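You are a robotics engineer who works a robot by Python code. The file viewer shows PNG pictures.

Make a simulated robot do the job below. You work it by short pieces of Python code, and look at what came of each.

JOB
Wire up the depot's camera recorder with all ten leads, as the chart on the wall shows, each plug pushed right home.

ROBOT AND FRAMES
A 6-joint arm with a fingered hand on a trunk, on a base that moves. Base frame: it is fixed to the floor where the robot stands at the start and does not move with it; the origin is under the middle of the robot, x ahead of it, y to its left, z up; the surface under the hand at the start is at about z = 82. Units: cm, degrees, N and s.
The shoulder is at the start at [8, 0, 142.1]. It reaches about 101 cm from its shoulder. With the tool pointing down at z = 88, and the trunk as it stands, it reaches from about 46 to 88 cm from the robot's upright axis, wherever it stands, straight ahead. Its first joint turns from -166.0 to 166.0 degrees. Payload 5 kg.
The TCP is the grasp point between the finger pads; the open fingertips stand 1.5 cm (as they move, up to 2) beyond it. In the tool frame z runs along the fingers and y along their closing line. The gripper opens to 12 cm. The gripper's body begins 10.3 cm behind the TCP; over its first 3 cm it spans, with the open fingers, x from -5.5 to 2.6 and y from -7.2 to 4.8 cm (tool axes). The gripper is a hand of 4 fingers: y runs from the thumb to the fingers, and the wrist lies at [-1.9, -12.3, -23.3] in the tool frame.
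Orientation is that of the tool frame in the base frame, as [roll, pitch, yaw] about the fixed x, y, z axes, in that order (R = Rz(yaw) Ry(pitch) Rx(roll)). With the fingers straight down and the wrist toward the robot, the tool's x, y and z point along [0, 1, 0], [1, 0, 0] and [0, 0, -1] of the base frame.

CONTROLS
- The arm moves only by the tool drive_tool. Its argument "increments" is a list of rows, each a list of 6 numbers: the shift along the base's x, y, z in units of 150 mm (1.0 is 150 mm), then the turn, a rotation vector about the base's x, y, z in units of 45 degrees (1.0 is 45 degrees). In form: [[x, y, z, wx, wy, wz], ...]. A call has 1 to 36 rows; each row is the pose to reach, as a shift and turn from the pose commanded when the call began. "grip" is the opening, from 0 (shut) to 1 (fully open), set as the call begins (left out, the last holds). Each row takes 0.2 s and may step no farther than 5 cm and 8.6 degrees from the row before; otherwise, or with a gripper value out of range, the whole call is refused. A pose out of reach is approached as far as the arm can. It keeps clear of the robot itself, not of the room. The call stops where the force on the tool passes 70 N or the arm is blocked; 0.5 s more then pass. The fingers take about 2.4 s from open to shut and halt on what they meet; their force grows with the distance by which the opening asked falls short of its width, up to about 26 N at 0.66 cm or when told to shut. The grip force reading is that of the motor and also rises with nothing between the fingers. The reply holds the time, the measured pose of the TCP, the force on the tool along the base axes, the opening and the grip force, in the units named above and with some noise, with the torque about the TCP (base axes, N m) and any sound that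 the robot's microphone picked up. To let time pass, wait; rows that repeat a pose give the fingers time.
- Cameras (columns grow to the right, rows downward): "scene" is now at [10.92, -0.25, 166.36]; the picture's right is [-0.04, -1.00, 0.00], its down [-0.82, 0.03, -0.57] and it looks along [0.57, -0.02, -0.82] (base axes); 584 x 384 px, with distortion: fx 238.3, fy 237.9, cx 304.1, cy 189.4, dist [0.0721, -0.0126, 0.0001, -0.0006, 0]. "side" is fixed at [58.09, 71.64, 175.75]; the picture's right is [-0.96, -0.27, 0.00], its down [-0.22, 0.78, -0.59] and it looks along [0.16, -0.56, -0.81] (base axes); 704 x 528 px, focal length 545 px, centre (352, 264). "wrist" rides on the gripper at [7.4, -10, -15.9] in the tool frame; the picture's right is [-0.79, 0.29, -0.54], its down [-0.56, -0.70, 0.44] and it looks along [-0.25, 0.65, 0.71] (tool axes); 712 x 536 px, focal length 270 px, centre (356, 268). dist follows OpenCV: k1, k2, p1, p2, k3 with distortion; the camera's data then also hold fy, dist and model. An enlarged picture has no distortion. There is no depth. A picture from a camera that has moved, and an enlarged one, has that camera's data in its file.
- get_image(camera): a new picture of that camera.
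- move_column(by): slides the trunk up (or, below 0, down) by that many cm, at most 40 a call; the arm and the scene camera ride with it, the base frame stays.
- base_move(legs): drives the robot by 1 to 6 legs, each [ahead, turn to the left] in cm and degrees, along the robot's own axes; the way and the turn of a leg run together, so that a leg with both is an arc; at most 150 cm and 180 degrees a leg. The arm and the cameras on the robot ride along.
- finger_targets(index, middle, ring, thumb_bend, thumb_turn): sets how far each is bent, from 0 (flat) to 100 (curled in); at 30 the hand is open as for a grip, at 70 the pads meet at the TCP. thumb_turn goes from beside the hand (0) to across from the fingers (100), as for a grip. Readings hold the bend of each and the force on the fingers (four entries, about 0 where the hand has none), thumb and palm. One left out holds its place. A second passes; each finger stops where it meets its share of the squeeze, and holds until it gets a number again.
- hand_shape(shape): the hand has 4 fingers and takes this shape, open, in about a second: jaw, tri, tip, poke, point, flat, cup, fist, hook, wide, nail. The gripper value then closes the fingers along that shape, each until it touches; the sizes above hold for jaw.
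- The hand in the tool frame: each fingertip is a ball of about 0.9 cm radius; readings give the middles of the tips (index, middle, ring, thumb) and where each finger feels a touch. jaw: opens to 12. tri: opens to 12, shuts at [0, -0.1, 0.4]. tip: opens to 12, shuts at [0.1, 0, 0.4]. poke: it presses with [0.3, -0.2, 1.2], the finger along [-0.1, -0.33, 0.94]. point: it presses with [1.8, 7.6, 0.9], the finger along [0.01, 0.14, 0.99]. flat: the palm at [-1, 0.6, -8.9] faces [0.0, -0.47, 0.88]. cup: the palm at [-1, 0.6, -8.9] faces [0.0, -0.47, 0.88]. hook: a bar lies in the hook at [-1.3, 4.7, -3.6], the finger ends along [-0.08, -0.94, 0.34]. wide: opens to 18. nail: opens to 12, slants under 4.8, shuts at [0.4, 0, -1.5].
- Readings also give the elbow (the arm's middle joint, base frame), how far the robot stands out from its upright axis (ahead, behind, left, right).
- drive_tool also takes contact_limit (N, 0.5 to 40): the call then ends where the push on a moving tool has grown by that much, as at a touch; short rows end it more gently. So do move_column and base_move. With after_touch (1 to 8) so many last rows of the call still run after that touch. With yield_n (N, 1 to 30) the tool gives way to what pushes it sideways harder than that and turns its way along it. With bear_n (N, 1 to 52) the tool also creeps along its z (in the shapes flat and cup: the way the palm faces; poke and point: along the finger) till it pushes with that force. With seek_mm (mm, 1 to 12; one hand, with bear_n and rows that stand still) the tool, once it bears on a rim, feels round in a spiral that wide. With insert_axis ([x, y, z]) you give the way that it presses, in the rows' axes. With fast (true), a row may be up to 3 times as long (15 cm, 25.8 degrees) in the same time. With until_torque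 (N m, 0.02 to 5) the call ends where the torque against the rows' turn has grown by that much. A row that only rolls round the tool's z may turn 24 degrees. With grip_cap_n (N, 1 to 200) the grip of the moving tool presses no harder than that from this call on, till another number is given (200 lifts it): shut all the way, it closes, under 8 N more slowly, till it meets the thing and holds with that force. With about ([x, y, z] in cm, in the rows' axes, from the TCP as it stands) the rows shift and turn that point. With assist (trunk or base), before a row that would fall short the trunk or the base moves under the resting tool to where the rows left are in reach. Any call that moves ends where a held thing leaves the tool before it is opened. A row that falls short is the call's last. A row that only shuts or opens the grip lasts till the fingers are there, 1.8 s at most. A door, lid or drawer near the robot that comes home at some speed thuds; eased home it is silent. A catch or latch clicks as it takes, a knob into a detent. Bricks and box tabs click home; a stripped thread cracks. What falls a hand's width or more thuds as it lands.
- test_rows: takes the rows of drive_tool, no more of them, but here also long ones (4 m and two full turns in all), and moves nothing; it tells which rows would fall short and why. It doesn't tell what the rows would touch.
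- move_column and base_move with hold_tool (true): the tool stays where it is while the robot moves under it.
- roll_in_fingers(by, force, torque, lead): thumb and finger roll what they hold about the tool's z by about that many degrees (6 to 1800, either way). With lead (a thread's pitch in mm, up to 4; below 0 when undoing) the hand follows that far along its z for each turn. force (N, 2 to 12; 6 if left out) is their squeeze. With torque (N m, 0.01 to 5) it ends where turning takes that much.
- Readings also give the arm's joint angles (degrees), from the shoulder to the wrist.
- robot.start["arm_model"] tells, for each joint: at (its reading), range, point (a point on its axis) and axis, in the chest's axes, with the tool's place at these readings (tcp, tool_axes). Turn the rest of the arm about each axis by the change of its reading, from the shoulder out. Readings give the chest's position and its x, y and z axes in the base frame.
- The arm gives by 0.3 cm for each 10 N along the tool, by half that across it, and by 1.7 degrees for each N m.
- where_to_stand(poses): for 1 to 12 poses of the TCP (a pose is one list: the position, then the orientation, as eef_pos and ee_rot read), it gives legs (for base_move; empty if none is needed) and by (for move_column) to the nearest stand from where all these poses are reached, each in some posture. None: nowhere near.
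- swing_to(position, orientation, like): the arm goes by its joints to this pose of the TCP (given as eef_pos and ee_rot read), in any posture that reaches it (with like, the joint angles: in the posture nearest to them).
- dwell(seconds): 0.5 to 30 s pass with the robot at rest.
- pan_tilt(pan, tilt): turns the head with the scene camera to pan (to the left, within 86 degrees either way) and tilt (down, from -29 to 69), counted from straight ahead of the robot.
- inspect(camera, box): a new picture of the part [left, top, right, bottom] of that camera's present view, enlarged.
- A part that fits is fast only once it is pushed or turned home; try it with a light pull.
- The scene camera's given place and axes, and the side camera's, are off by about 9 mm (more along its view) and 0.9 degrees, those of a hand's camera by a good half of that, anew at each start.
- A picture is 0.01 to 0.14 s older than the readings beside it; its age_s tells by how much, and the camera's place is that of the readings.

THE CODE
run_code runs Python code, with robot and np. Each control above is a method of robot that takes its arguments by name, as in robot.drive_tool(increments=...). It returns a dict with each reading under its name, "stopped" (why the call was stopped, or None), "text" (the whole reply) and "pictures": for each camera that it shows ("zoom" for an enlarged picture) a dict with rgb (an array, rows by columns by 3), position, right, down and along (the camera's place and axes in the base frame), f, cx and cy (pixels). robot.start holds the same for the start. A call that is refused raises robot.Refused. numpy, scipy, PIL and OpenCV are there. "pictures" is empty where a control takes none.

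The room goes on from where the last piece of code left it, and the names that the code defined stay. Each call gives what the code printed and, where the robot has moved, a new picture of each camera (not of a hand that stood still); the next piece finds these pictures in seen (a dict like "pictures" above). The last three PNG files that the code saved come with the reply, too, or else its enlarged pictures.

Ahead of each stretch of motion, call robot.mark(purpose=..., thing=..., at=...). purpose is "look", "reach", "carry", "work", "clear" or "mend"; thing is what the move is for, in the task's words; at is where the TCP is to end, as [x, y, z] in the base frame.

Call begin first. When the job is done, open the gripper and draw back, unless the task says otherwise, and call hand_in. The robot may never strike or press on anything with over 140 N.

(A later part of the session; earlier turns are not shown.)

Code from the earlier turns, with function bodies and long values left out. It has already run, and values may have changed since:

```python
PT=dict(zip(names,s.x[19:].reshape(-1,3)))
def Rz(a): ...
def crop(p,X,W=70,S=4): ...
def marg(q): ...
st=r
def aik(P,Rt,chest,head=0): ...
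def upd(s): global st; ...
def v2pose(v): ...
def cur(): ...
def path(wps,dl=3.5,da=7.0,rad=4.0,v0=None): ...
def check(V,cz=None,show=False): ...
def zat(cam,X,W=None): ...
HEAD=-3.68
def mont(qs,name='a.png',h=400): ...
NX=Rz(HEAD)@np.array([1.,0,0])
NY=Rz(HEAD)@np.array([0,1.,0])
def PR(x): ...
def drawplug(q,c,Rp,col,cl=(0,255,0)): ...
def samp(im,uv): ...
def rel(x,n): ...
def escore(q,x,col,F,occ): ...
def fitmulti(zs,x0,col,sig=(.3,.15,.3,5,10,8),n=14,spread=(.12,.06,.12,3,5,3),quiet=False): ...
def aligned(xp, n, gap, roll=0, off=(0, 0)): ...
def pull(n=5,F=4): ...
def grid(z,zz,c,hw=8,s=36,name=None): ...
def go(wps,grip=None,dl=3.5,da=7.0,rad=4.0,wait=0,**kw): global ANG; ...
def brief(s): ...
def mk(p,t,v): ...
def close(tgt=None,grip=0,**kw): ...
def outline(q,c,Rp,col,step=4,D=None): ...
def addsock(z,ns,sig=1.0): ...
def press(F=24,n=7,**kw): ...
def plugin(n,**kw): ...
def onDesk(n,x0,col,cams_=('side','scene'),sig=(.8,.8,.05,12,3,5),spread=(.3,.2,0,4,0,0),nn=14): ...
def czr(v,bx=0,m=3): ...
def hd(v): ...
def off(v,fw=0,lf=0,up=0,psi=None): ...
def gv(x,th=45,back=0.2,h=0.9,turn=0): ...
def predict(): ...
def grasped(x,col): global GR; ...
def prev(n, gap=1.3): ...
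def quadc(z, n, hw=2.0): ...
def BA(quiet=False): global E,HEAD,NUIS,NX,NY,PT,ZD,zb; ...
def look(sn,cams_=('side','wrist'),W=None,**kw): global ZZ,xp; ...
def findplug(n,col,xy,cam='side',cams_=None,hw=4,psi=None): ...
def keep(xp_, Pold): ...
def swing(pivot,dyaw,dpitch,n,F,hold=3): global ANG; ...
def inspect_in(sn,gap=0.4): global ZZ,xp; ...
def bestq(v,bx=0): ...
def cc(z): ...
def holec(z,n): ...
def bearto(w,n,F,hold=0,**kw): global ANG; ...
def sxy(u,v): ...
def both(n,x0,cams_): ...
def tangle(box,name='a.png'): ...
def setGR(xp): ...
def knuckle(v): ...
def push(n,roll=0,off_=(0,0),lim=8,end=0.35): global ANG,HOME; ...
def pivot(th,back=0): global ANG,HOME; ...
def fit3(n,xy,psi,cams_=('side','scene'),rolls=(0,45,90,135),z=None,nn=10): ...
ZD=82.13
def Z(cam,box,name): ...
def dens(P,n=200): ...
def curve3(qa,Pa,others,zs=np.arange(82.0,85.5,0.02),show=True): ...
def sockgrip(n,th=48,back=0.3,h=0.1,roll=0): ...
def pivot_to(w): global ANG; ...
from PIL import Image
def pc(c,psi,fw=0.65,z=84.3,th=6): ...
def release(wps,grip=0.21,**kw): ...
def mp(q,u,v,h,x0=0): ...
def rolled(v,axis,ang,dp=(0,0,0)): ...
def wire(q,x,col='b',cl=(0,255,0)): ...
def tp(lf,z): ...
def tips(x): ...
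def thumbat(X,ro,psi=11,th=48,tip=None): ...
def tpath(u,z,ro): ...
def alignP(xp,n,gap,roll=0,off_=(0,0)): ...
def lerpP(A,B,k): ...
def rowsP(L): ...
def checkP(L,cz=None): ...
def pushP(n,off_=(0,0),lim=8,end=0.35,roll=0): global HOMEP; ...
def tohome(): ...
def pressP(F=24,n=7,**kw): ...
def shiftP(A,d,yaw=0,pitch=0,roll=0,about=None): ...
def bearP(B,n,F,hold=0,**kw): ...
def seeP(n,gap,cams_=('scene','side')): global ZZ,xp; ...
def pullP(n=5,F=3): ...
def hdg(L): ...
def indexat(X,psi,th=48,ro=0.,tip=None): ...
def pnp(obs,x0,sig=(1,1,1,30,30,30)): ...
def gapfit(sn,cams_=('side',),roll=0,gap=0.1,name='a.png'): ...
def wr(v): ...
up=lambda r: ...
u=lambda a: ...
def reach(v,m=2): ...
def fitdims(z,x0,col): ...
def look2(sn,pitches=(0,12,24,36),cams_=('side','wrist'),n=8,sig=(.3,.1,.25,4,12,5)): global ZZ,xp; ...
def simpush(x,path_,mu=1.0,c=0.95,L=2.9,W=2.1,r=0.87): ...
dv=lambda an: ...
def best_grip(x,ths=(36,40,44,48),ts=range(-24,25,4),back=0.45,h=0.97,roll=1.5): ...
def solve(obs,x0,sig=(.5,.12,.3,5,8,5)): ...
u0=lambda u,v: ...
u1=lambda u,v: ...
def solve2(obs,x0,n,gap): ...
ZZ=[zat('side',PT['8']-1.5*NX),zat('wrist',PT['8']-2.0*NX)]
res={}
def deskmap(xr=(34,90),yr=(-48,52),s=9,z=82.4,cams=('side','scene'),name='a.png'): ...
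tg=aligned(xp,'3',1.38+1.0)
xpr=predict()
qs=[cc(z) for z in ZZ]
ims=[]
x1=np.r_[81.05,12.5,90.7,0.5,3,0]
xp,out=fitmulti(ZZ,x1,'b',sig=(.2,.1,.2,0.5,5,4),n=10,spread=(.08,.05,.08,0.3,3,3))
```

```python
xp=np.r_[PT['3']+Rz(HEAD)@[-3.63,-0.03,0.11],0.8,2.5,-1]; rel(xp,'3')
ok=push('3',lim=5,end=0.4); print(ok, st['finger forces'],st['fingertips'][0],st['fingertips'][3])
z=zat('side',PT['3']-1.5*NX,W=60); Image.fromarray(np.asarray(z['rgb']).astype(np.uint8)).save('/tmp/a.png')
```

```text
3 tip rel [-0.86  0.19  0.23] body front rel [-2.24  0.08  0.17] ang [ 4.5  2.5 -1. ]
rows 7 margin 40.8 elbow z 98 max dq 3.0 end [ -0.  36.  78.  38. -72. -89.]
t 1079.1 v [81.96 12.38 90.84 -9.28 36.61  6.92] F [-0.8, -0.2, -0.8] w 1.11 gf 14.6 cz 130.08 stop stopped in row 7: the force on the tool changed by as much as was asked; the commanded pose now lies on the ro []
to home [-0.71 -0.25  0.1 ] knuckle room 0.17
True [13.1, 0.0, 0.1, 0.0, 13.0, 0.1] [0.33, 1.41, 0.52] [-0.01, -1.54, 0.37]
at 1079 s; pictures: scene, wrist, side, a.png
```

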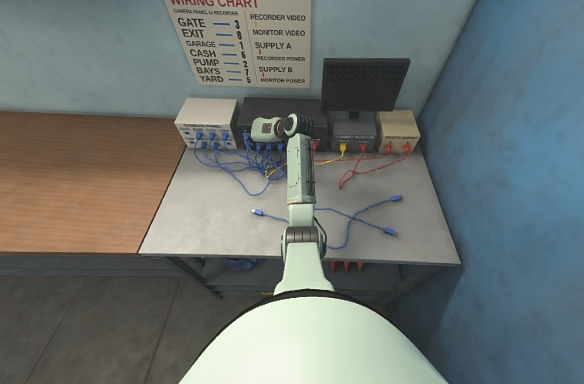

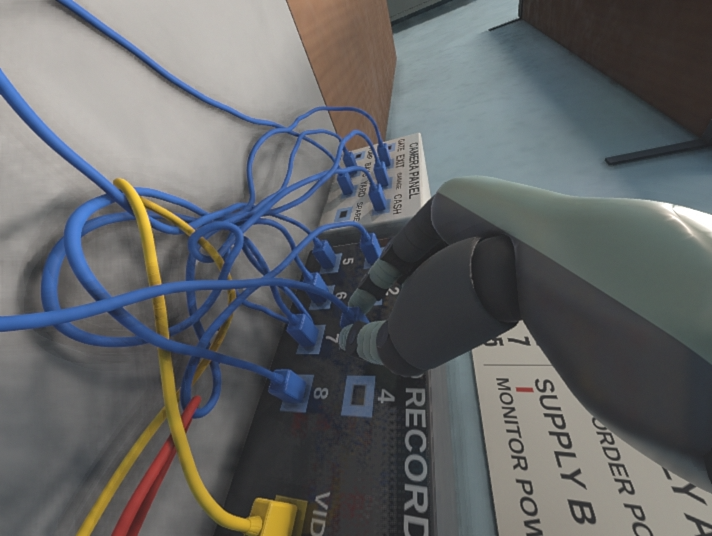

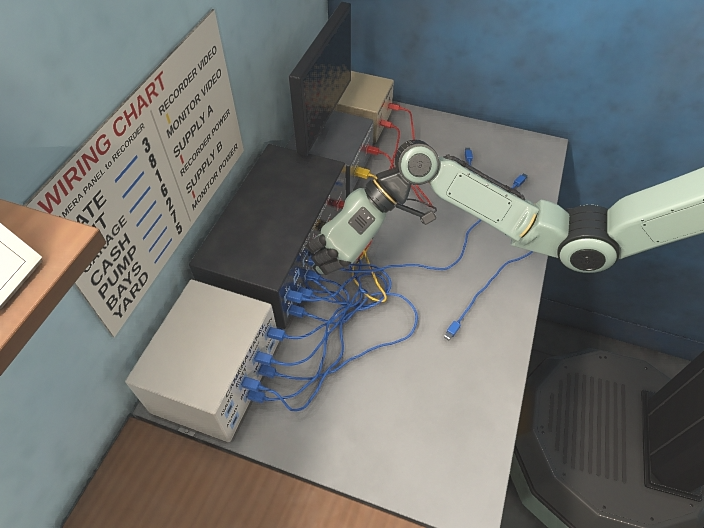

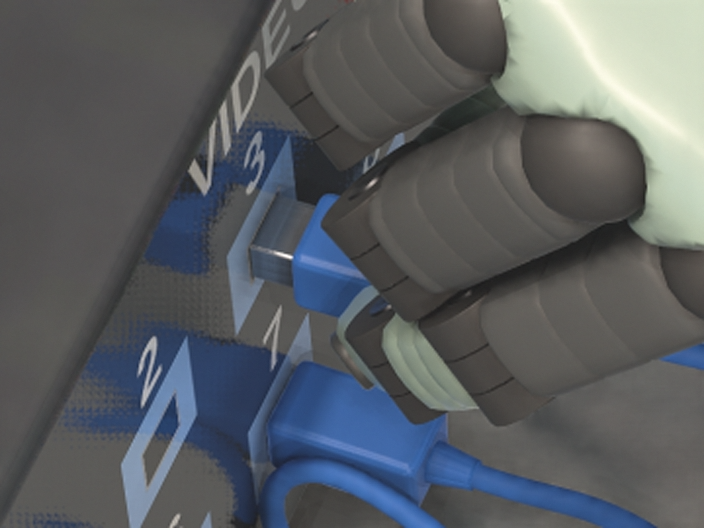

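```python
c=cur(); w=np.r_[c[:3]+0.12*NX+0.08*NY+[0,0,-0.03],-6,46,4]
pivot_to(w); print(st['fingertips'][0],st['fingertips'][3])
xq,out=gapfit('3',cams_=('side','wrist'),gap=0.65); tips(xq); mont(out,h=400)
```

```text
rows 4 margin 42.2 elbow z 97 max dq 4.0 end [ -1.  31.  83.  38. -68. -97.]
t 1080.4 v [81.99 12.6  90.72 -6.14 45.73  3.78] F [-1.5, -0.5, -0.6] w 1.2 gf 2.1 cz 130.08 stop  []
t 1081.3 v [82.   12.59 90.73 -6.16 45.73  3.85] F [-0.7, -0.3, -0.3] w 1.06 gf 11.9 cz 130.08 stop  ['mean force: [-1.11, 0.0, -0.54]']
[11.6, 0.0, 0.0, 0.1, 11.5, 0.1]
[0.22, 1.41, 0.52] [-0.01, -1.56, 0.47]
plug [82.48 12.61 90.54 -4.72  4.03  3.4 ] sd [0.01 0.01 0.01 0.54 0.63 1.26] [80, 44] scores [119, 119, 119, 119, 118]
3 tip rel [0.59 0.05 0.17] body front rel [-0.78  0.08  0.07] ang [-1.1  4.   3.4]
index [-0.49  1.37  0.12] thumb [-0.44 -1.61  0.12] [11.6, 0.0, 0.0, 0.1, 11.5, 0.1]
at 1081 s; pictures: scene, wrist, side, a.png
```

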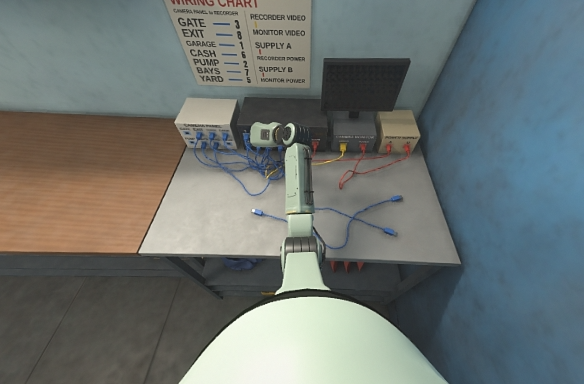

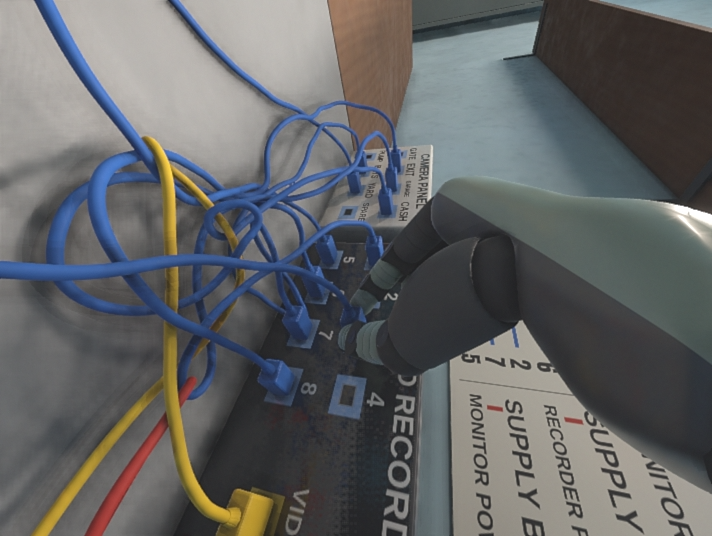

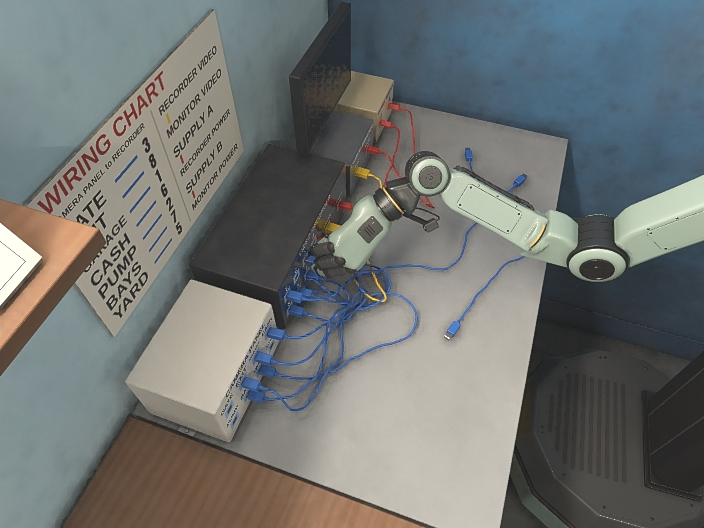

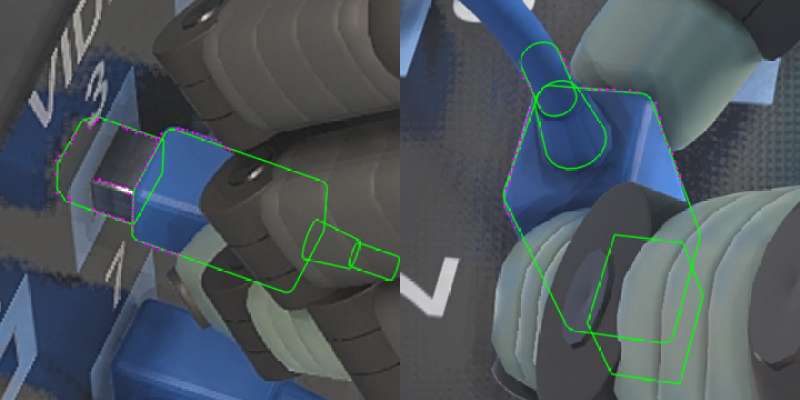

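```python
HOME=cur()+np.r_[0.78*NX,0,0,0]; print(knuckle(HOME))
snap=press(24,8,grip=0,grip_cap_n=200); print(snap,st['fingertips'][0],st['fingertips'][3])
```

```text
0.9782024727806942
t 1083.2 v [83.03 12.51 90.93 -5.86 45.43  3.8 ] F [-22.3, 0.5, 1.3] w 1.04 gf 26.0 cz 130.12 stop  ['mean force: [-13.13, 0.13, 0.57]', 'heard: snap']
to home [ 0.25 -0.02  0.2 ] [28.3, 0.1, 0.0, 0.1, 29.8, 0.0]
True [0.21, 1.3, 0.33] [0.07, -1.57, 0.25]
at 1083 s; pictures: scene, wrist, side
```

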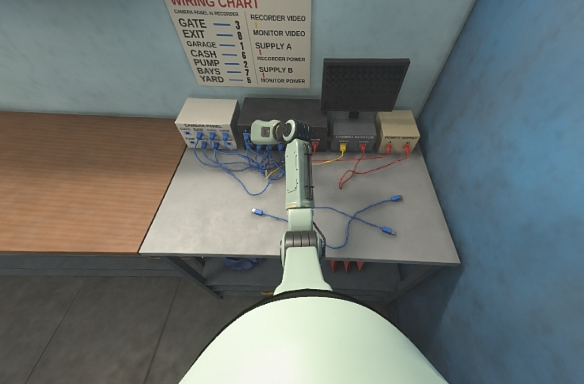

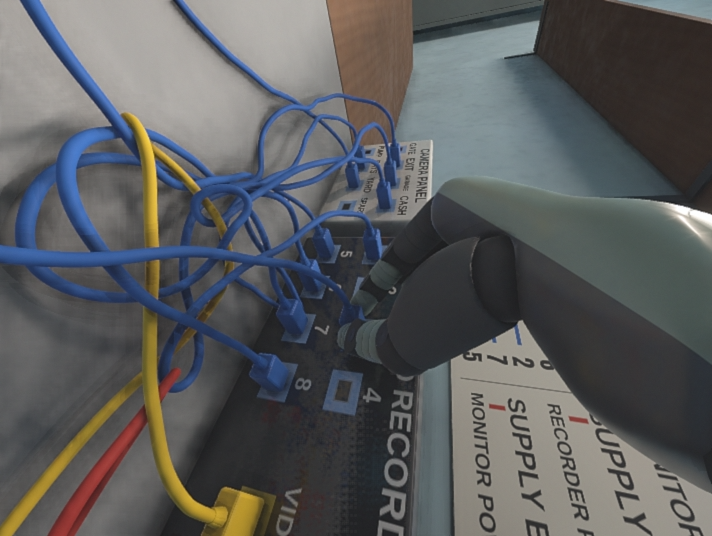

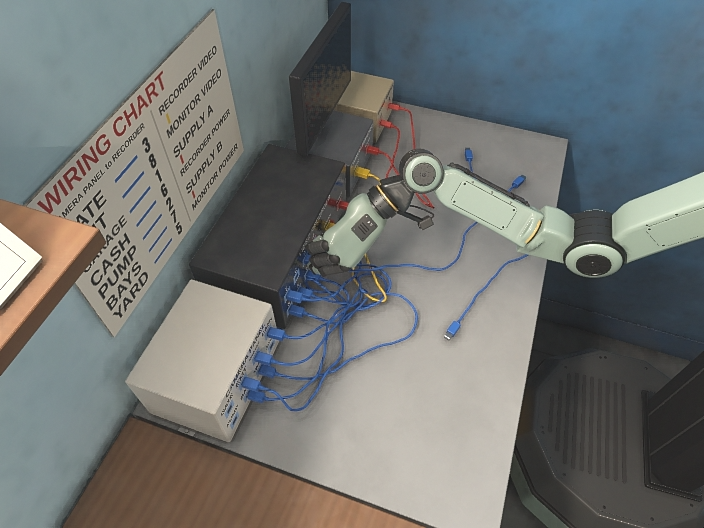

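```python
pull(5,3)
outs=[]
for n,xy,ps in [('A',(58.5,-35.5),-75),('P2',(45,-30),-125),('B',(54,15),70)]:
    xx,o=findplug(n,'b',xy,cam='side',cams_=('side',),hw=2,psi=None); res[n]=xx; outs+=o
mont(outs,h=400)
_=deskmap(s=11,cams=('scene',),name='b.png')
print(PT['2'],PT['PUMP'],PT['GATE'])
```

```text
t 1084.4 v [82.63 12.34 90.78 -6.27 46.04  3.89] F [6.6, 2.0, -1.2] w 1.01 gf 26.1 cz 130.19 stop  ['mean force: [-1.79, 0.83, -0.51]']
pull adv [-0.39 -0.19 -0.15]
plug [ 58.45 -34.45  82.79 -74.23  -2.62   3.01] sd [0.01 0.05 0.04 0.26 0.56 0.9 ] [136] scores [132, 132, 132, 132, 132]
plug [  45.8   -28.53   82.78 -116.79   -3.14   -0.89] sd [0.01 0.05 0.04 0.26 0.49 0.91] [145] scores [137, 136, 136, 136, 136]
plug [53.95 15.15 82.78 70.26  3.32 -5.12] sd [0.01 0.04 0.04 0.32 0.87 0.75] [120] scores [111, 111, 111, 111, 110]
[84.927 16.756 90.573] [86.69  44.524 85.59 ] [86.69  44.524 90.59 ]
at 1084 s; pictures: scene, wrist, side, a.png, b.png
```

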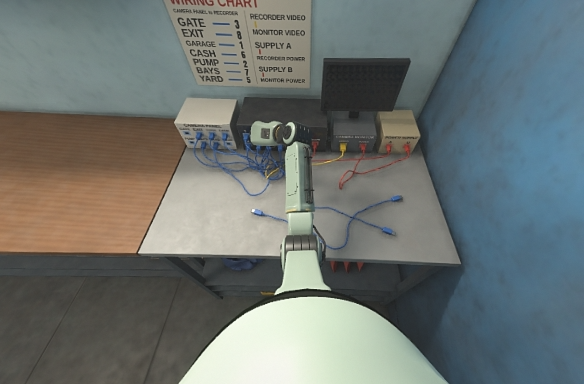

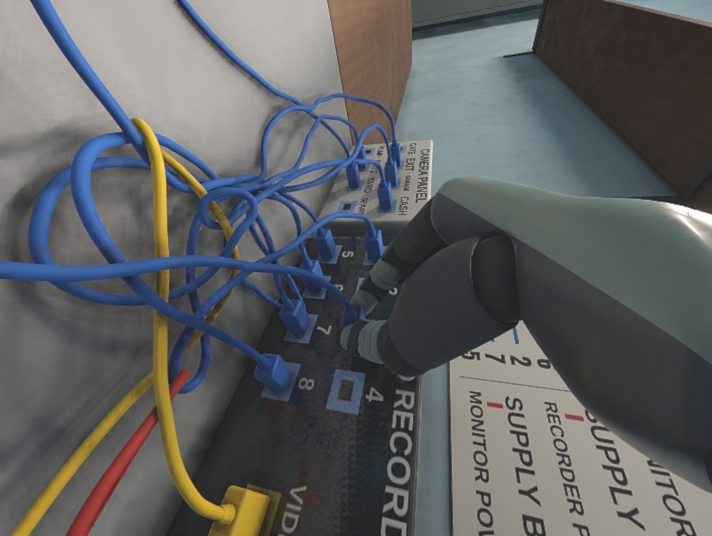

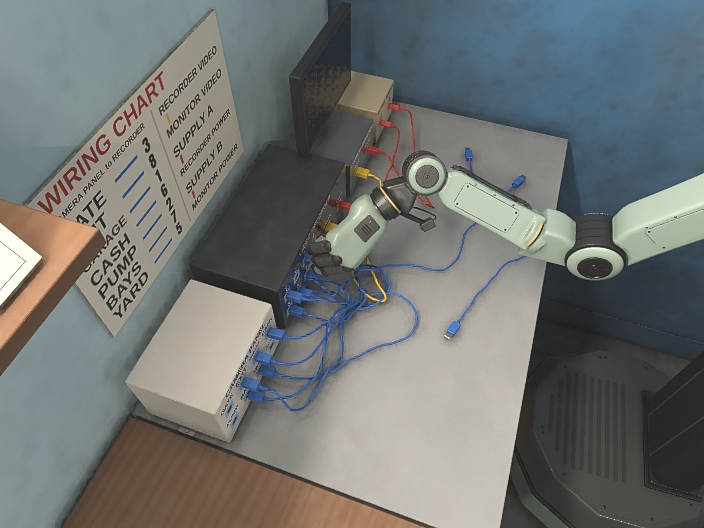

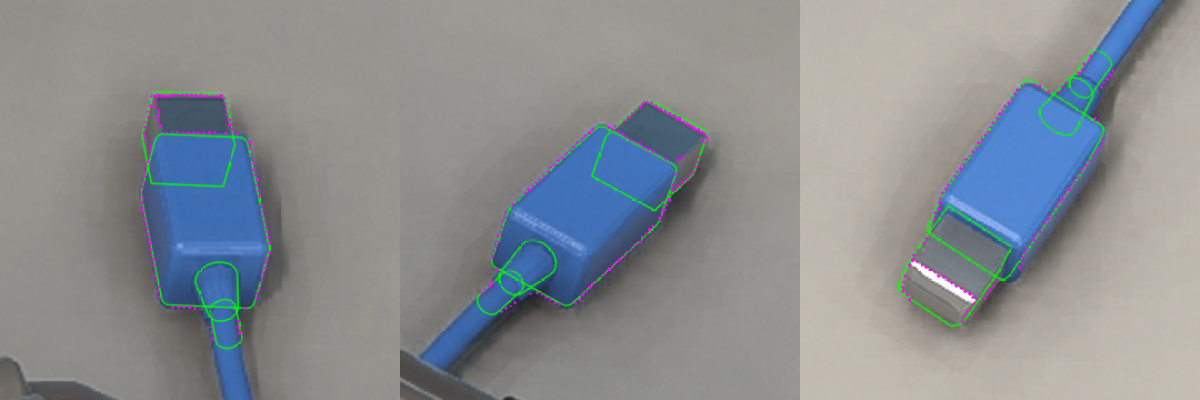

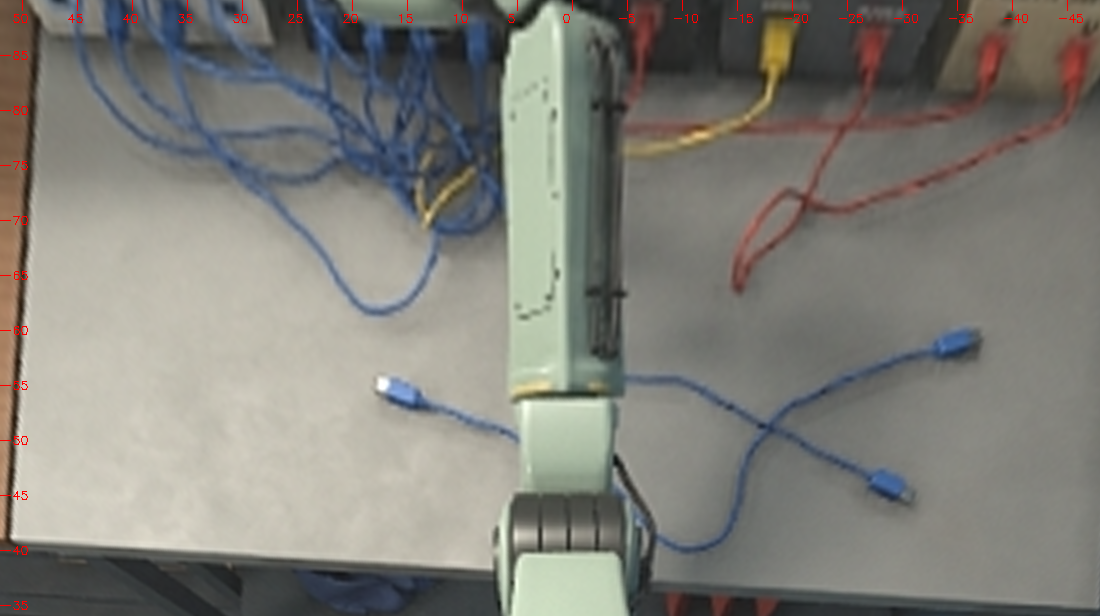

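```python
for n in ('B','A','P2'):
    print(n); best_grip(res[n],ths=(32,36,40,44,48),ts=(-8,-4,0,4))
print(czr(gv(res['A'],48,.45,.95)),czr(gv(res['P2'],48,.45,.95)))
for bx in (-10,-5,0,5,10): print(bx,czr(gv(res['B'],46,.45,.95),bx=bx))
```

```text
B
32 [(-8, 7.8, 150), (-4, 5.6, 150), (0, 3.4, 149), (4, 0.8, 148)]
36 [(-8, 7.1, 149), (-4, 4.1, 148), (0, 1.7, 148)]
40 [(-8, 5.4, 147), (-4, 3.4, 147), (0, 0.5, 146)]
44 [(-8, 4.8, 146), (-4, 1.8, 145)]
48 [(-8, 3.7, 144), (-4, 1.2, 144), (4, 0.6, 152)]
A
32 [(-8, 69.4, 152), (-4, 69.2, 152), (0, 68.8, 152), (4, 68.9, 151)]
36 [(-8, 69.5, 152), (-4, 69.5, 152), (0, 69.3, 152), (4, 68.8, 152)]
40 [(-8, 69.1, 152), (-4, 69.4, 152), (0, 69.3, 152), (4, 69.0, 152)]
44 [(-8, 68.4, 151), (-4, 68.8, 152), (0, 68.9, 152), (4, 68.8, 152)]
48 [(-8, 69.4, 151), (-4, 68.8, 151), (0, 68.4, 151), (4, 68.4, 151)]
P2
32 [(-8, 59.6, 156), (-4, 62.7, 156), (0, 61.4, 156), (4, 60.2, 156)]
36 [(-8, 57.8, 156), (-4, 61.4, 156), (0, 62.8, 156), (4, 61.5, 156)]
40 [(-8, 55.8, 156), (-4, 59.5, 156), (0, 63.4, 156), (4, 62.0, 156)]
44 [(-8, 53.8, 156), (-4, 57.6, 156), (0, 61.6, 156), (4, 62.7, 156)]
48 [(-8, 51.8, 156), (-4, 55.6, 156), (0, 59.6, 156), (4, 63.6, 156)]
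(114, 156) (112, 156)
-10 None
-5 None
0 (154, 154)
5 None
10 None
at 1084 s; pictures: none, as the robot has not moved
```

```python
xB=res['B'].copy()
g=gv(xB,32,0.45,1.0,-3); g[5]=2; hv=off(g,0.1,0,2.8)
for cz in (148,149,150,151): print(cz,end=' '); check(np.array([hv,g]),cz)
w=np.r_[66,13,96,20,40,2]; print(czr(w),wr(g))
release([np.r_[76,12.5,96.5,-2,45,3],w],grip=0.2)
mk('reach','PUMP lead plug',g)
upd(robot.move_column(by=149.8-st['chest position'][2],hold_tool=True)); brief(st)
W=[np.r_[55,14.5,90,55,33,2],hv]
if check(path(W)):
    go(W)
    xw,out=fitmulti([zat('wrist',xB[:3])],xB,'b',sig=(.4,.4,.03,4,2,4),n=10); tips(xw); mont(out,'b.png',h=450)
```

```text
148 rows 2 margin 2.6 elbow z 112 max dq 6.0 end [   0.   25.   57.   42. -108. -164.]
149 rows 2 margin 4.0 elbow z 113 max dq 7.0 end [   0.   25.   54.   41. -107. -166.]
150 rows 2 margin 4.9 elbow z 115 max dq 7.0 end [   0.   26.   51.   41. -105. -167.]
151 rows 2 margin 3.3 elbow z 116 max dq 8.0 end [   0.   27.   48.   40. -103. -169.]
(127, 156) (array([ 61.6,  -0.4, 103.9]), array([57.6, -3. , 92.8]), array([52.7, 18.3, 85.5]))
rows 11 margin 11.5 elbow z 96 max dq 6.0 end [   4.   27.  105.   53. -103. -101.]
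t 1088.8 v [65.7  13.07 96.08 19.74 40.13  2.06] F [0.9, -0.3, -0.3] w 2.34 gf 0.1 cz 130.26 stop  []
t 1092.1 v [65.75 13.05 95.99 19.9  40.03  2.14] F [0.1, 0.8, 0.1] w 2.34 gf 0.0 cz 149.33 stop  []
rows 9 margin 4.2 elbow z 111 max dq 6.0 end [   0.   24.   61.   42. -111. -162.]
rows 9 margin 4.2 elbow z 111 max dq 6.0 end [   0.   24.   61.   42. -111. -162.]
t 1094.4 v [53.82 14.87 86.08 67.07 32.02  1.87] F [0.2, -0.3, 0.2] w 2.34 gf 0.1 cz 149.33 stop  []
plug [54.13 14.71 83.13 71.43 -2.09  0.4 ] sd [0.02 0.1  0.07 0.53 0.7  1.18] [114] scores [40, 34, 34, 33, 33]
index [0.25 2.48 2.94] thumb [-0.1  -1.85  3.04] [0.0, 0.0, 0.0, 0.0, 0.0, 0.0]
at 1094 s; pictures: scene, wrist, side, b.png
```

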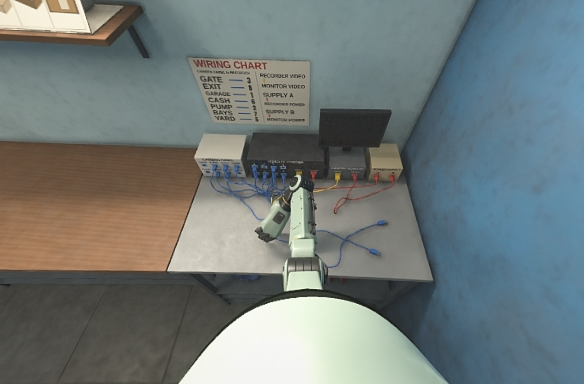

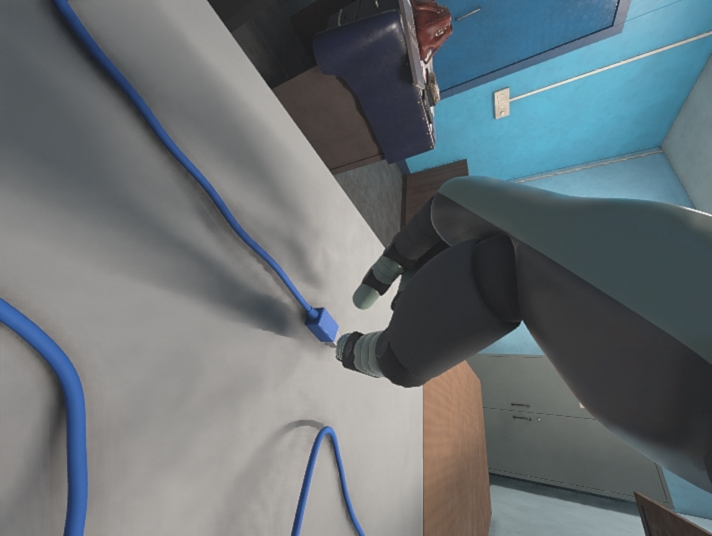

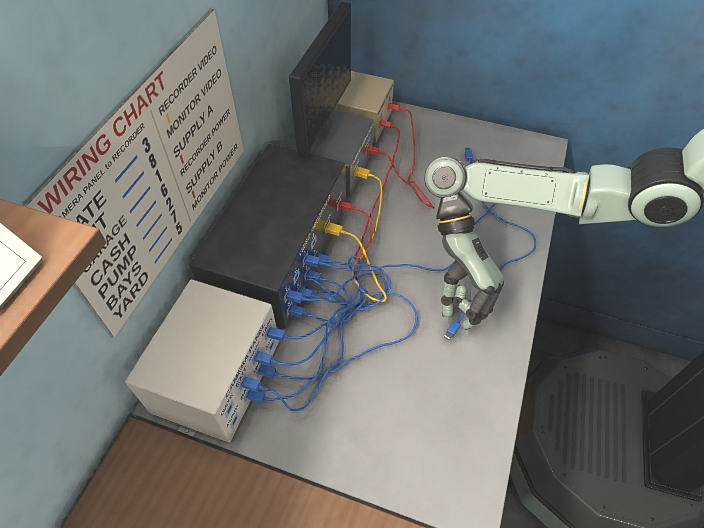

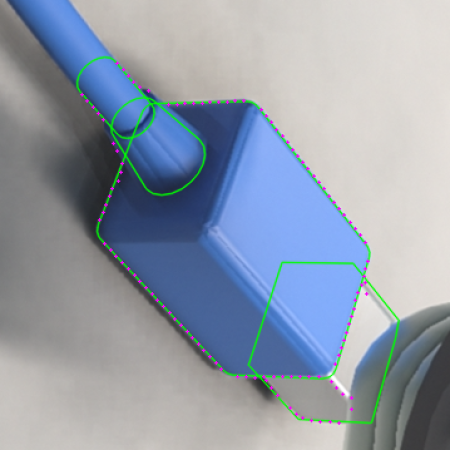

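```python
xg=np.r_[54.0,15.15,82.79,70.7,0,0]
g=gv(xg,32,0.45,1.0,-2.5); g[5]=2
go([g],contact_limit=2.8,dl=2); tips(xg)
if cur()[2]<ZD+1.2:
    close(grip_cap_n=3); tips(xg)
    c=cur(); w1=np.r_[c[0]+0.3,c[1]+0.3,83.08,55,36,2]; w2=np.r_[c[0]+0.8,c[1]+0.6,83.05,38,48,2]
    mk('carry','PUMP lead plug',w2)
    go([w1,w2],dl=3,da=6,contact_limit=6)
    print(st['finger forces'],st['fingertips'][0],st['fingertips'][3])
    x0=np.r_[cur()[:2]+0.45*Rz(40)[:2,0],82.8,40,0,0]
    xx,out=fitmulti([zat('wrist',x0[:3]),zat('side',x0[:3])],x0,'b',sig=(.4,.3,.1,8,10,6),n=12); tips(xx); mont(out,h=450)
```

```text
rows 3 margin 5.1 elbow z 114 max dq 4.0 end [   0.   26.   53.   41. -107. -167.]
t 1096.4 v [53.65 14.73 83.24 68.58 32.12  2.03] F [-0.5, -0.1, 2.0] w 2.15 gf 0.0 cz 149.33 stop stopped in row 3: the force on the tool changed by as much as was asked; the commanded pose now lies on the ro []
index [-0.39  2.33  0.45] thumb [-0.47 -1.98  0.53] [0.0, 0.0, 0.0, 0.1, 1.5, 0.0]
t 1097.7 v [53.66 14.73 83.25 68.58 32.12  2.03] F [-0.5, -0.2, 2.1] w 0.8 gf 3.2 cz 149.33 stop  ['mean force: [-0.31, 0.0, 2.13]']
[5.1, 0.1, 0.1, 0.1, 6.5, 0.1] [0.22, 1.38, 0.55] [0.01, -1.63, 0.41]
index [-0.53  1.57  0.35] thumb [-0.54 -1.45  0.47] [5.1, 0.1, 0.1, 0.1, 6.5, 0.1]
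rows 8 margin 6.4 elbow z 109 max dq 4.0 end [   7.    7.   73.   59.  -86. -159.]
t 1099.1 v [53.9  14.84 83.11 57.91 35.43  2.12] F [0.3, -0.6, 1.2] w 0.76 gf 2.8 cz 149.33 stop stopped in row 5: the force on the tool changed by as much as was asked; the commanded pose now lies on the ro []
[4.6, 0.0, 0.0, 0.0, 4.8, 0.1] [0.16, 1.32, 0.46] [-0.08, -1.79, 0.35]
plug [54.38 15.2  83.06 56.18  8.39  2.61] sd [0.01 0.02 0.01 0.54 0.7  2.21] [49, 29] scores [68, 59, 58, 58, 57]
index [-0.67  1.52  0.04] thumb [-0.45 -1.59  0.16] [4.6, 0.0, 0.0, 0.0, 4.8, 0.1]
at 1099 s; pictures: scene, wrist, side, a.png
```

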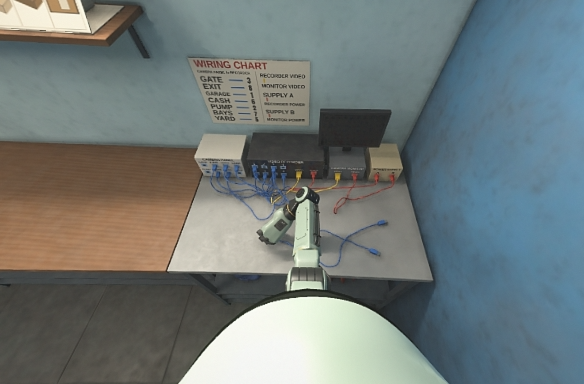

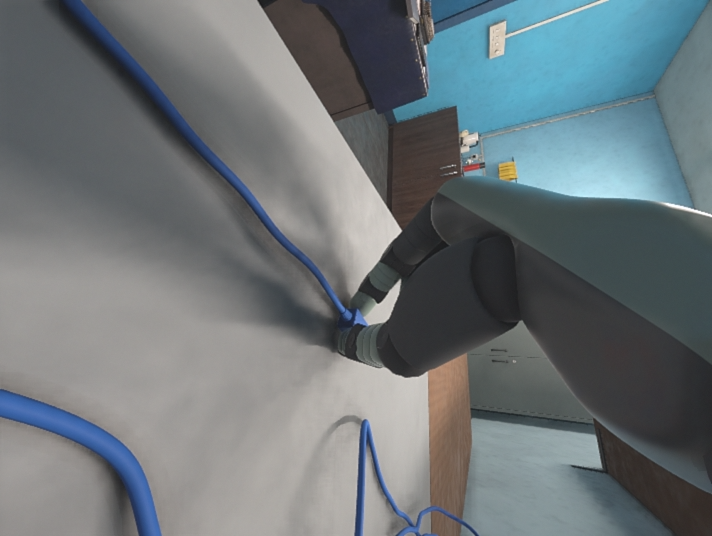

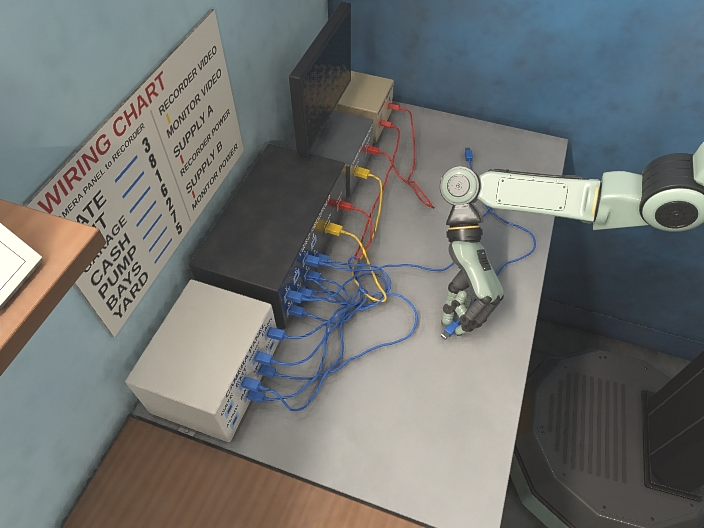

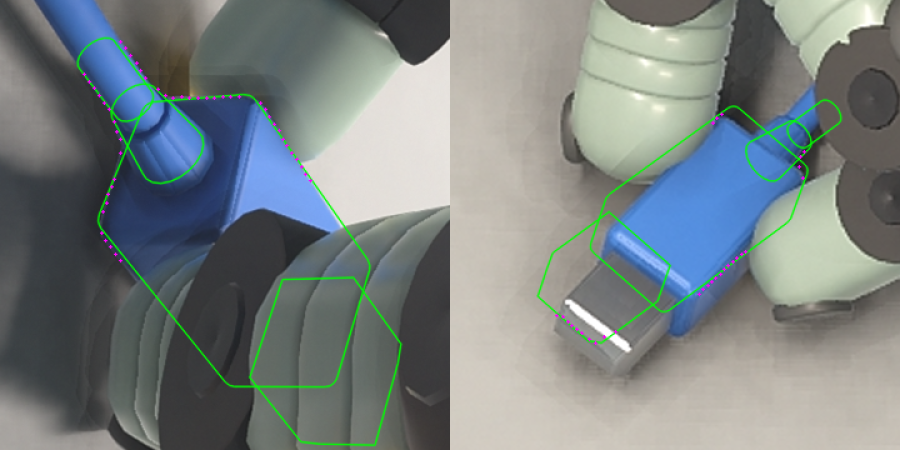

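```python
c=cur(); w2=np.r_[c[0]+0.5,c[1]+0.4,83.17,40,48,2.5]
go([np.r_[c[0]+0.2,c[1]+0.2,83.24,50,40,2.2],w2],dl=3,da=5,contact_limit=6)
print(st['finger forces'],st['fingertips'][0],st['fingertips'][3])
x0=np.r_[cur()[:2]+0.55*Rz(45)[:2,0],82.85,cur()[3]+4,0,0]
xx,out=fitmulti([zat('wrist',x0[:3]),zat('side',x0[:3])],x0,'b',sig=(.4,.3,.1,8,10,6),n=16,spread=(.15,.12,.06,4,4,3)); tips(xx); mont(out,h=450)
```

```text
rows 7 margin 11.7 elbow z 110 max dq 3.0 end [   7.    8.   72.   59.  -88. -160.]
t 1100.9 v [54.54 15.23 83.29 40.31 47.66  2.56] F [0.1, -0.2, 2.5] w 0.76 gf 3.4 cz 149.33 stop  []
[4.8, 0.1, 0.0, 0.1, 4.7, 0.0] [0.16, 1.32, 0.46] [-0.08, -1.79, 0.35]
plug [55.01 15.63 82.96 45.23  8.34  2.21] sd [0.01 0.02 0.02 0.33 0.52 1.4 ] [32, 94] scores [131, 128, 128, 128, 127]
index [-0.56  1.38  0.31] thumb [-0.75 -1.74  0.42] [4.8, 0.1, 0.0, 0.1, 4.7, 0.0]
at 1101 s; pictures: scene, wrist, side, a.png
```

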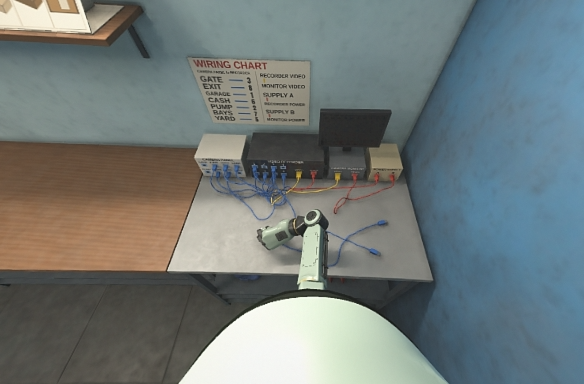

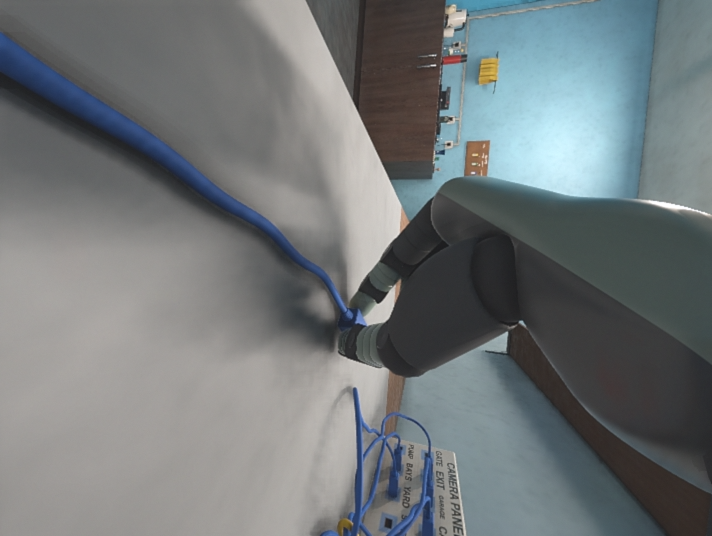

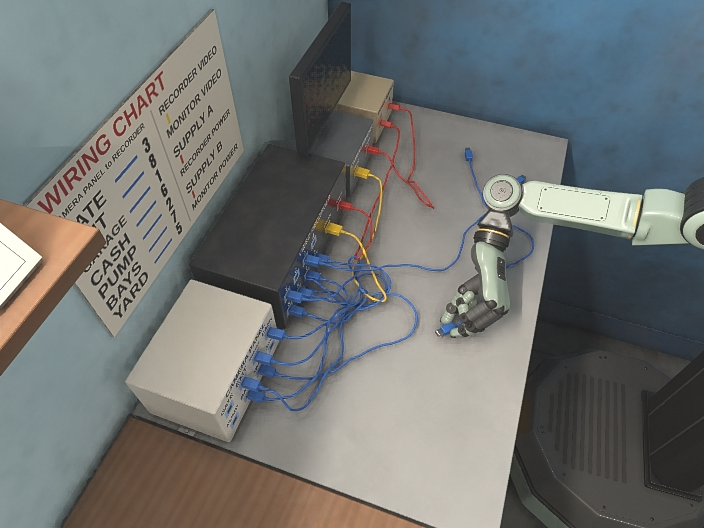

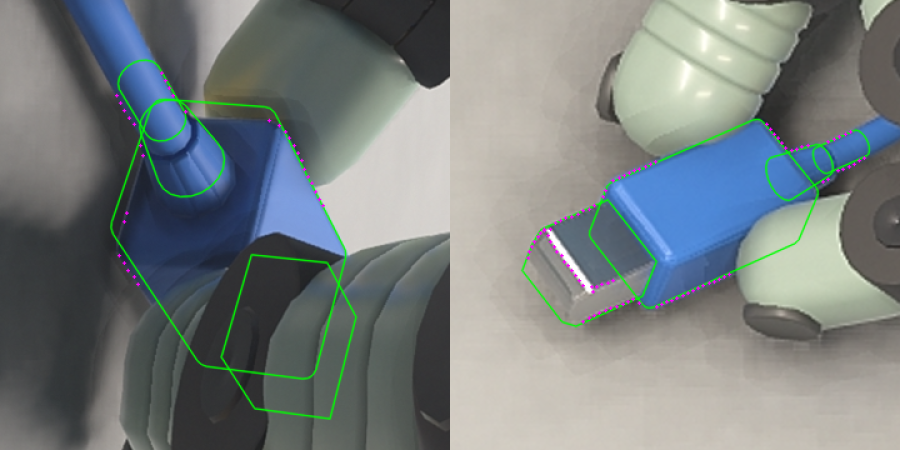

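```python
xg=np.r_[54.95,15.62,82.8,47,0,0]
g=gv(xg,48,0.45,1.05,0); g[5]=2.5
mk('reach','PUMP lead plug',g)
go([g],grip=0.165,wait=2)
xx,out=fitmulti([zat('side',xg[:3])],xg,'b',sig=(.4,.3,.04,8,4,6),n=12,spread=(.15,.12,0,4,2,2)); tips(xx); mont(out,h=450)
```

```text
rows 4 margin 7.4 elbow z 110 max dq 3.0 end [   7.   13.   66.   58.  -93. -165.]
t 1103.0 v [54.67 15.28 83.11 47.02 47.96  2.55] F [-0.6, -0.4, 0.3] w 2.24 gf 0.0 cz 149.33 stop  []
plug [54.8  15.81 82.8  67.5   0.45 -5.13] sd [0.01 0.03 0.04 0.36 0.72 0.88] [91] scores [99, 23, 23, 22, 21]
index [0.22 1.61 0.35] thumb [-1.41 -2.    0.33] [0.0, 0.0, 0.1, 0.0, 0.0, 0.0]
at 1103 s; pictures: scene, wrist, side, a.png
```

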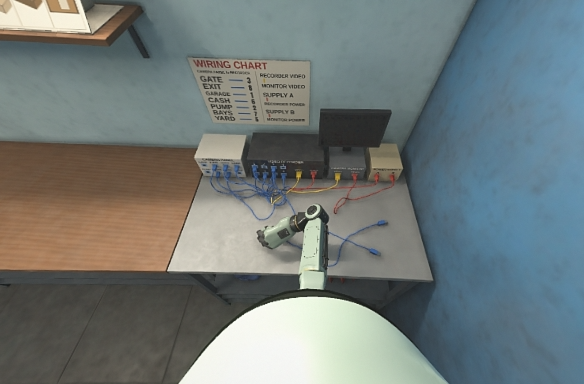

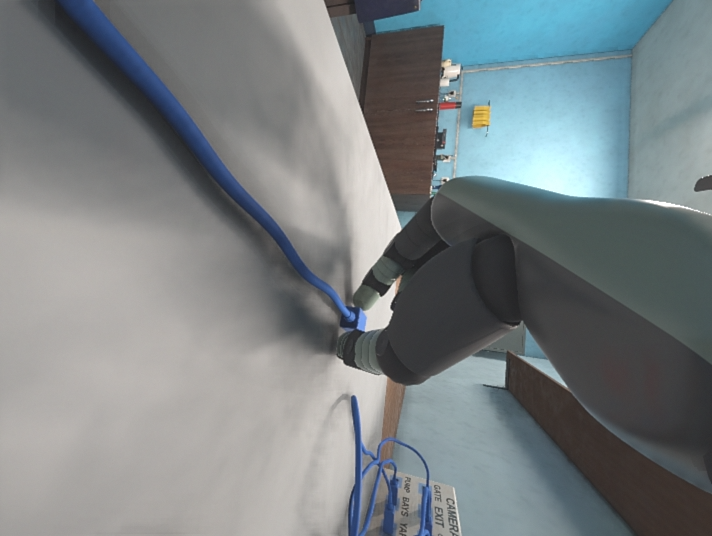

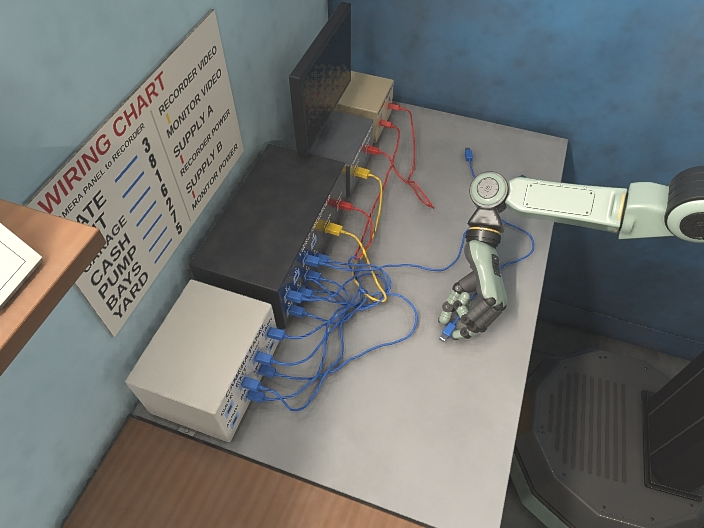

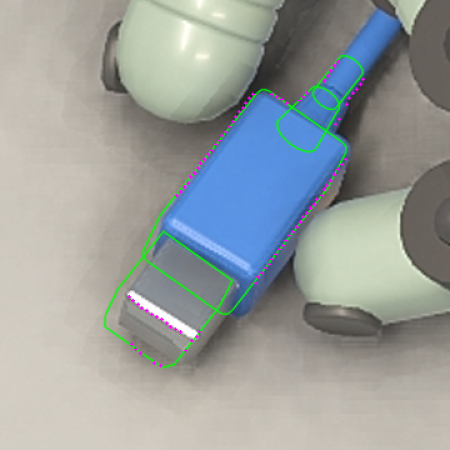

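```python
xg=np.r_[54.78,15.83,82.8,67.5,0,0]
for th in (42,45,48):
  for t in (-6,-3,0):
    out_=[]
    for ro in (0,2,4):
        v=gv(xg,th,0.45,1.0,t); v[5]=ro; b=(-9,0,None)
        for cz in np.arange(135,156.1,0.5):
            Q=aik(*v2pose(v),np.array([0.03,0.1,cz]))
            if Q and Q[0][2]>14 and marg(Q[0])>b[0]: b=(round(marg(Q[0]),1),cz,Q[0].round())
        out_.append((ro,float(b[0]),float(b[1])))
    print(th,t,out_,b[2])
```

```text
42 -6 [(0, 8.2, 145.0), (2, 8.2, 145.5), (4, 7.7, 145.5)] [   4.   21.   62.   52. -107. -164.]
42 -3 [(0, 6.4, 145.0), (2, 6.1, 145.0), (4, 5.8, 145.5)] [   4.   23.   59.   51. -109. -166.]
42 0 [(0, 4.6, 144.5), (2, 4.1, 144.5), (4, 4.0, 145.0)] [   3.   25.   57.   50. -111. -168.]
45 -6 [(0, 7.6, 144.0), (2, 7.2, 144.5), (4, 7.0, 144.5)] [   5.   21.   64.   54. -108. -165.]
45 -3 [(0, 5.4, 143.5), (2, 5.4, 144.0), (4, 4.9, 144.0)] [   5.   22.   62.   53. -110. -166.]
45 0 [(0, 4.1, 155.0), (2, 3.4, 143.5), (4, 3.2, 144.0)] [   4.   24.   59.   52. -111. -169.]
48 -6 [(0, 6.6, 142.5), (2, 6.5, 143.0), (4, 6.4, 143.5)] [   6.   20.   65.   57. -109. -166.]
48 -3 [(0, 6.7, 155.5), (2, 4.9, 154.5), (4, 4.3, 143.0)] [   6.   21.   63.   56. -111. -167.]
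48 0 [(0, 7.0, 154.5), (2, 5.4, 153.5), (4, 3.9, 152.5)] [  5.  36.  21.  49. -95. 168.]
at 1103 s; pictures: none, as the robot has not moved
```

```python
g=gv(xg,47,0.45,1.02,-2); g[5]=2
mk('mend','PUMP lead plug',g)
c=cur(); w=np.r_[g[:2],g[2]+0.5,52,45,2]
print(check(np.array([w]),149.3),check(np.array([w]),143.5),check(np.linspace(w,g,5),143.6))
go([w])
upd(robot.move_column(by=143.7-st['chest position'][2],hold_tool=True)); brief(st)
go([g],da=5); tips(xg)
xx,out=fitmulti([zat('side',xg[:3])],xg,'b',sig=(.4,.3,.04,8,4,6),n=12,spread=(.15,.12,0,4,2,2)); tips(xx); mont(out,h=450)
```

```text
rows 1 margin 7.8 elbow z 111 max dq 0 end [   6.   16.   64.   55.  -97. -164.]
rows 1 margin 11.7 elbow z 105 max dq 0 end [   6.   14.   77.   56. -103. -155.]
rows 5 margin 3.7 elbow z 105 max dq 3.0 end [   5.   21.   64.   54. -110. -168.]
True True True
rows 2 margin 7.6 elbow z 111 max dq 2.0 end [   6.   16.   64.   55.  -97. -164.]
t 1103.8 v [54.52 15.41 83.65 51.83 45.12  1.62] F [0.4, 0.3, -0.1] w 2.24 gf 0.1 cz 149.33 stop  []
t 1105.3 v [54.67 15.42 83.56 51.89 44.93  1.7 ] F [-0.2, -0.1, 0.1] w 2.24 gf 0.1 cz 143.76 stop  []
rows 5 margin 3.5 elbow z 105 max dq 4.0 end [   5.   21.   64.   54. -110. -169.]
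t 1106.5 v [54.47 15.46 83.16 65.48 47.34  2.1 ] F [0.0, 0.8, -0.9] w 2.24 gf 0.1 cz 143.76 stop  []
index [-0.29  2.    0.39] thumb [-0.69 -1.95  0.4 ] [0.1, 0.0, 0.0, 0.0, 0.0, 0.0]
plug [54.79 15.81 82.8  68.61  0.22 -4.64] sd [0.01 0.03 0.04 0.35 0.76 0.76] [101] scores [103, 102, 101, 101, 101]
index [-0.23  2.02  0.39] thumb [-0.71 -1.91  0.4 ] [0.1, 0.0, 0.0, 0.0, 0.0, 0.0]
at 1107 s; pictures: scene, wrist, side, a.png
```

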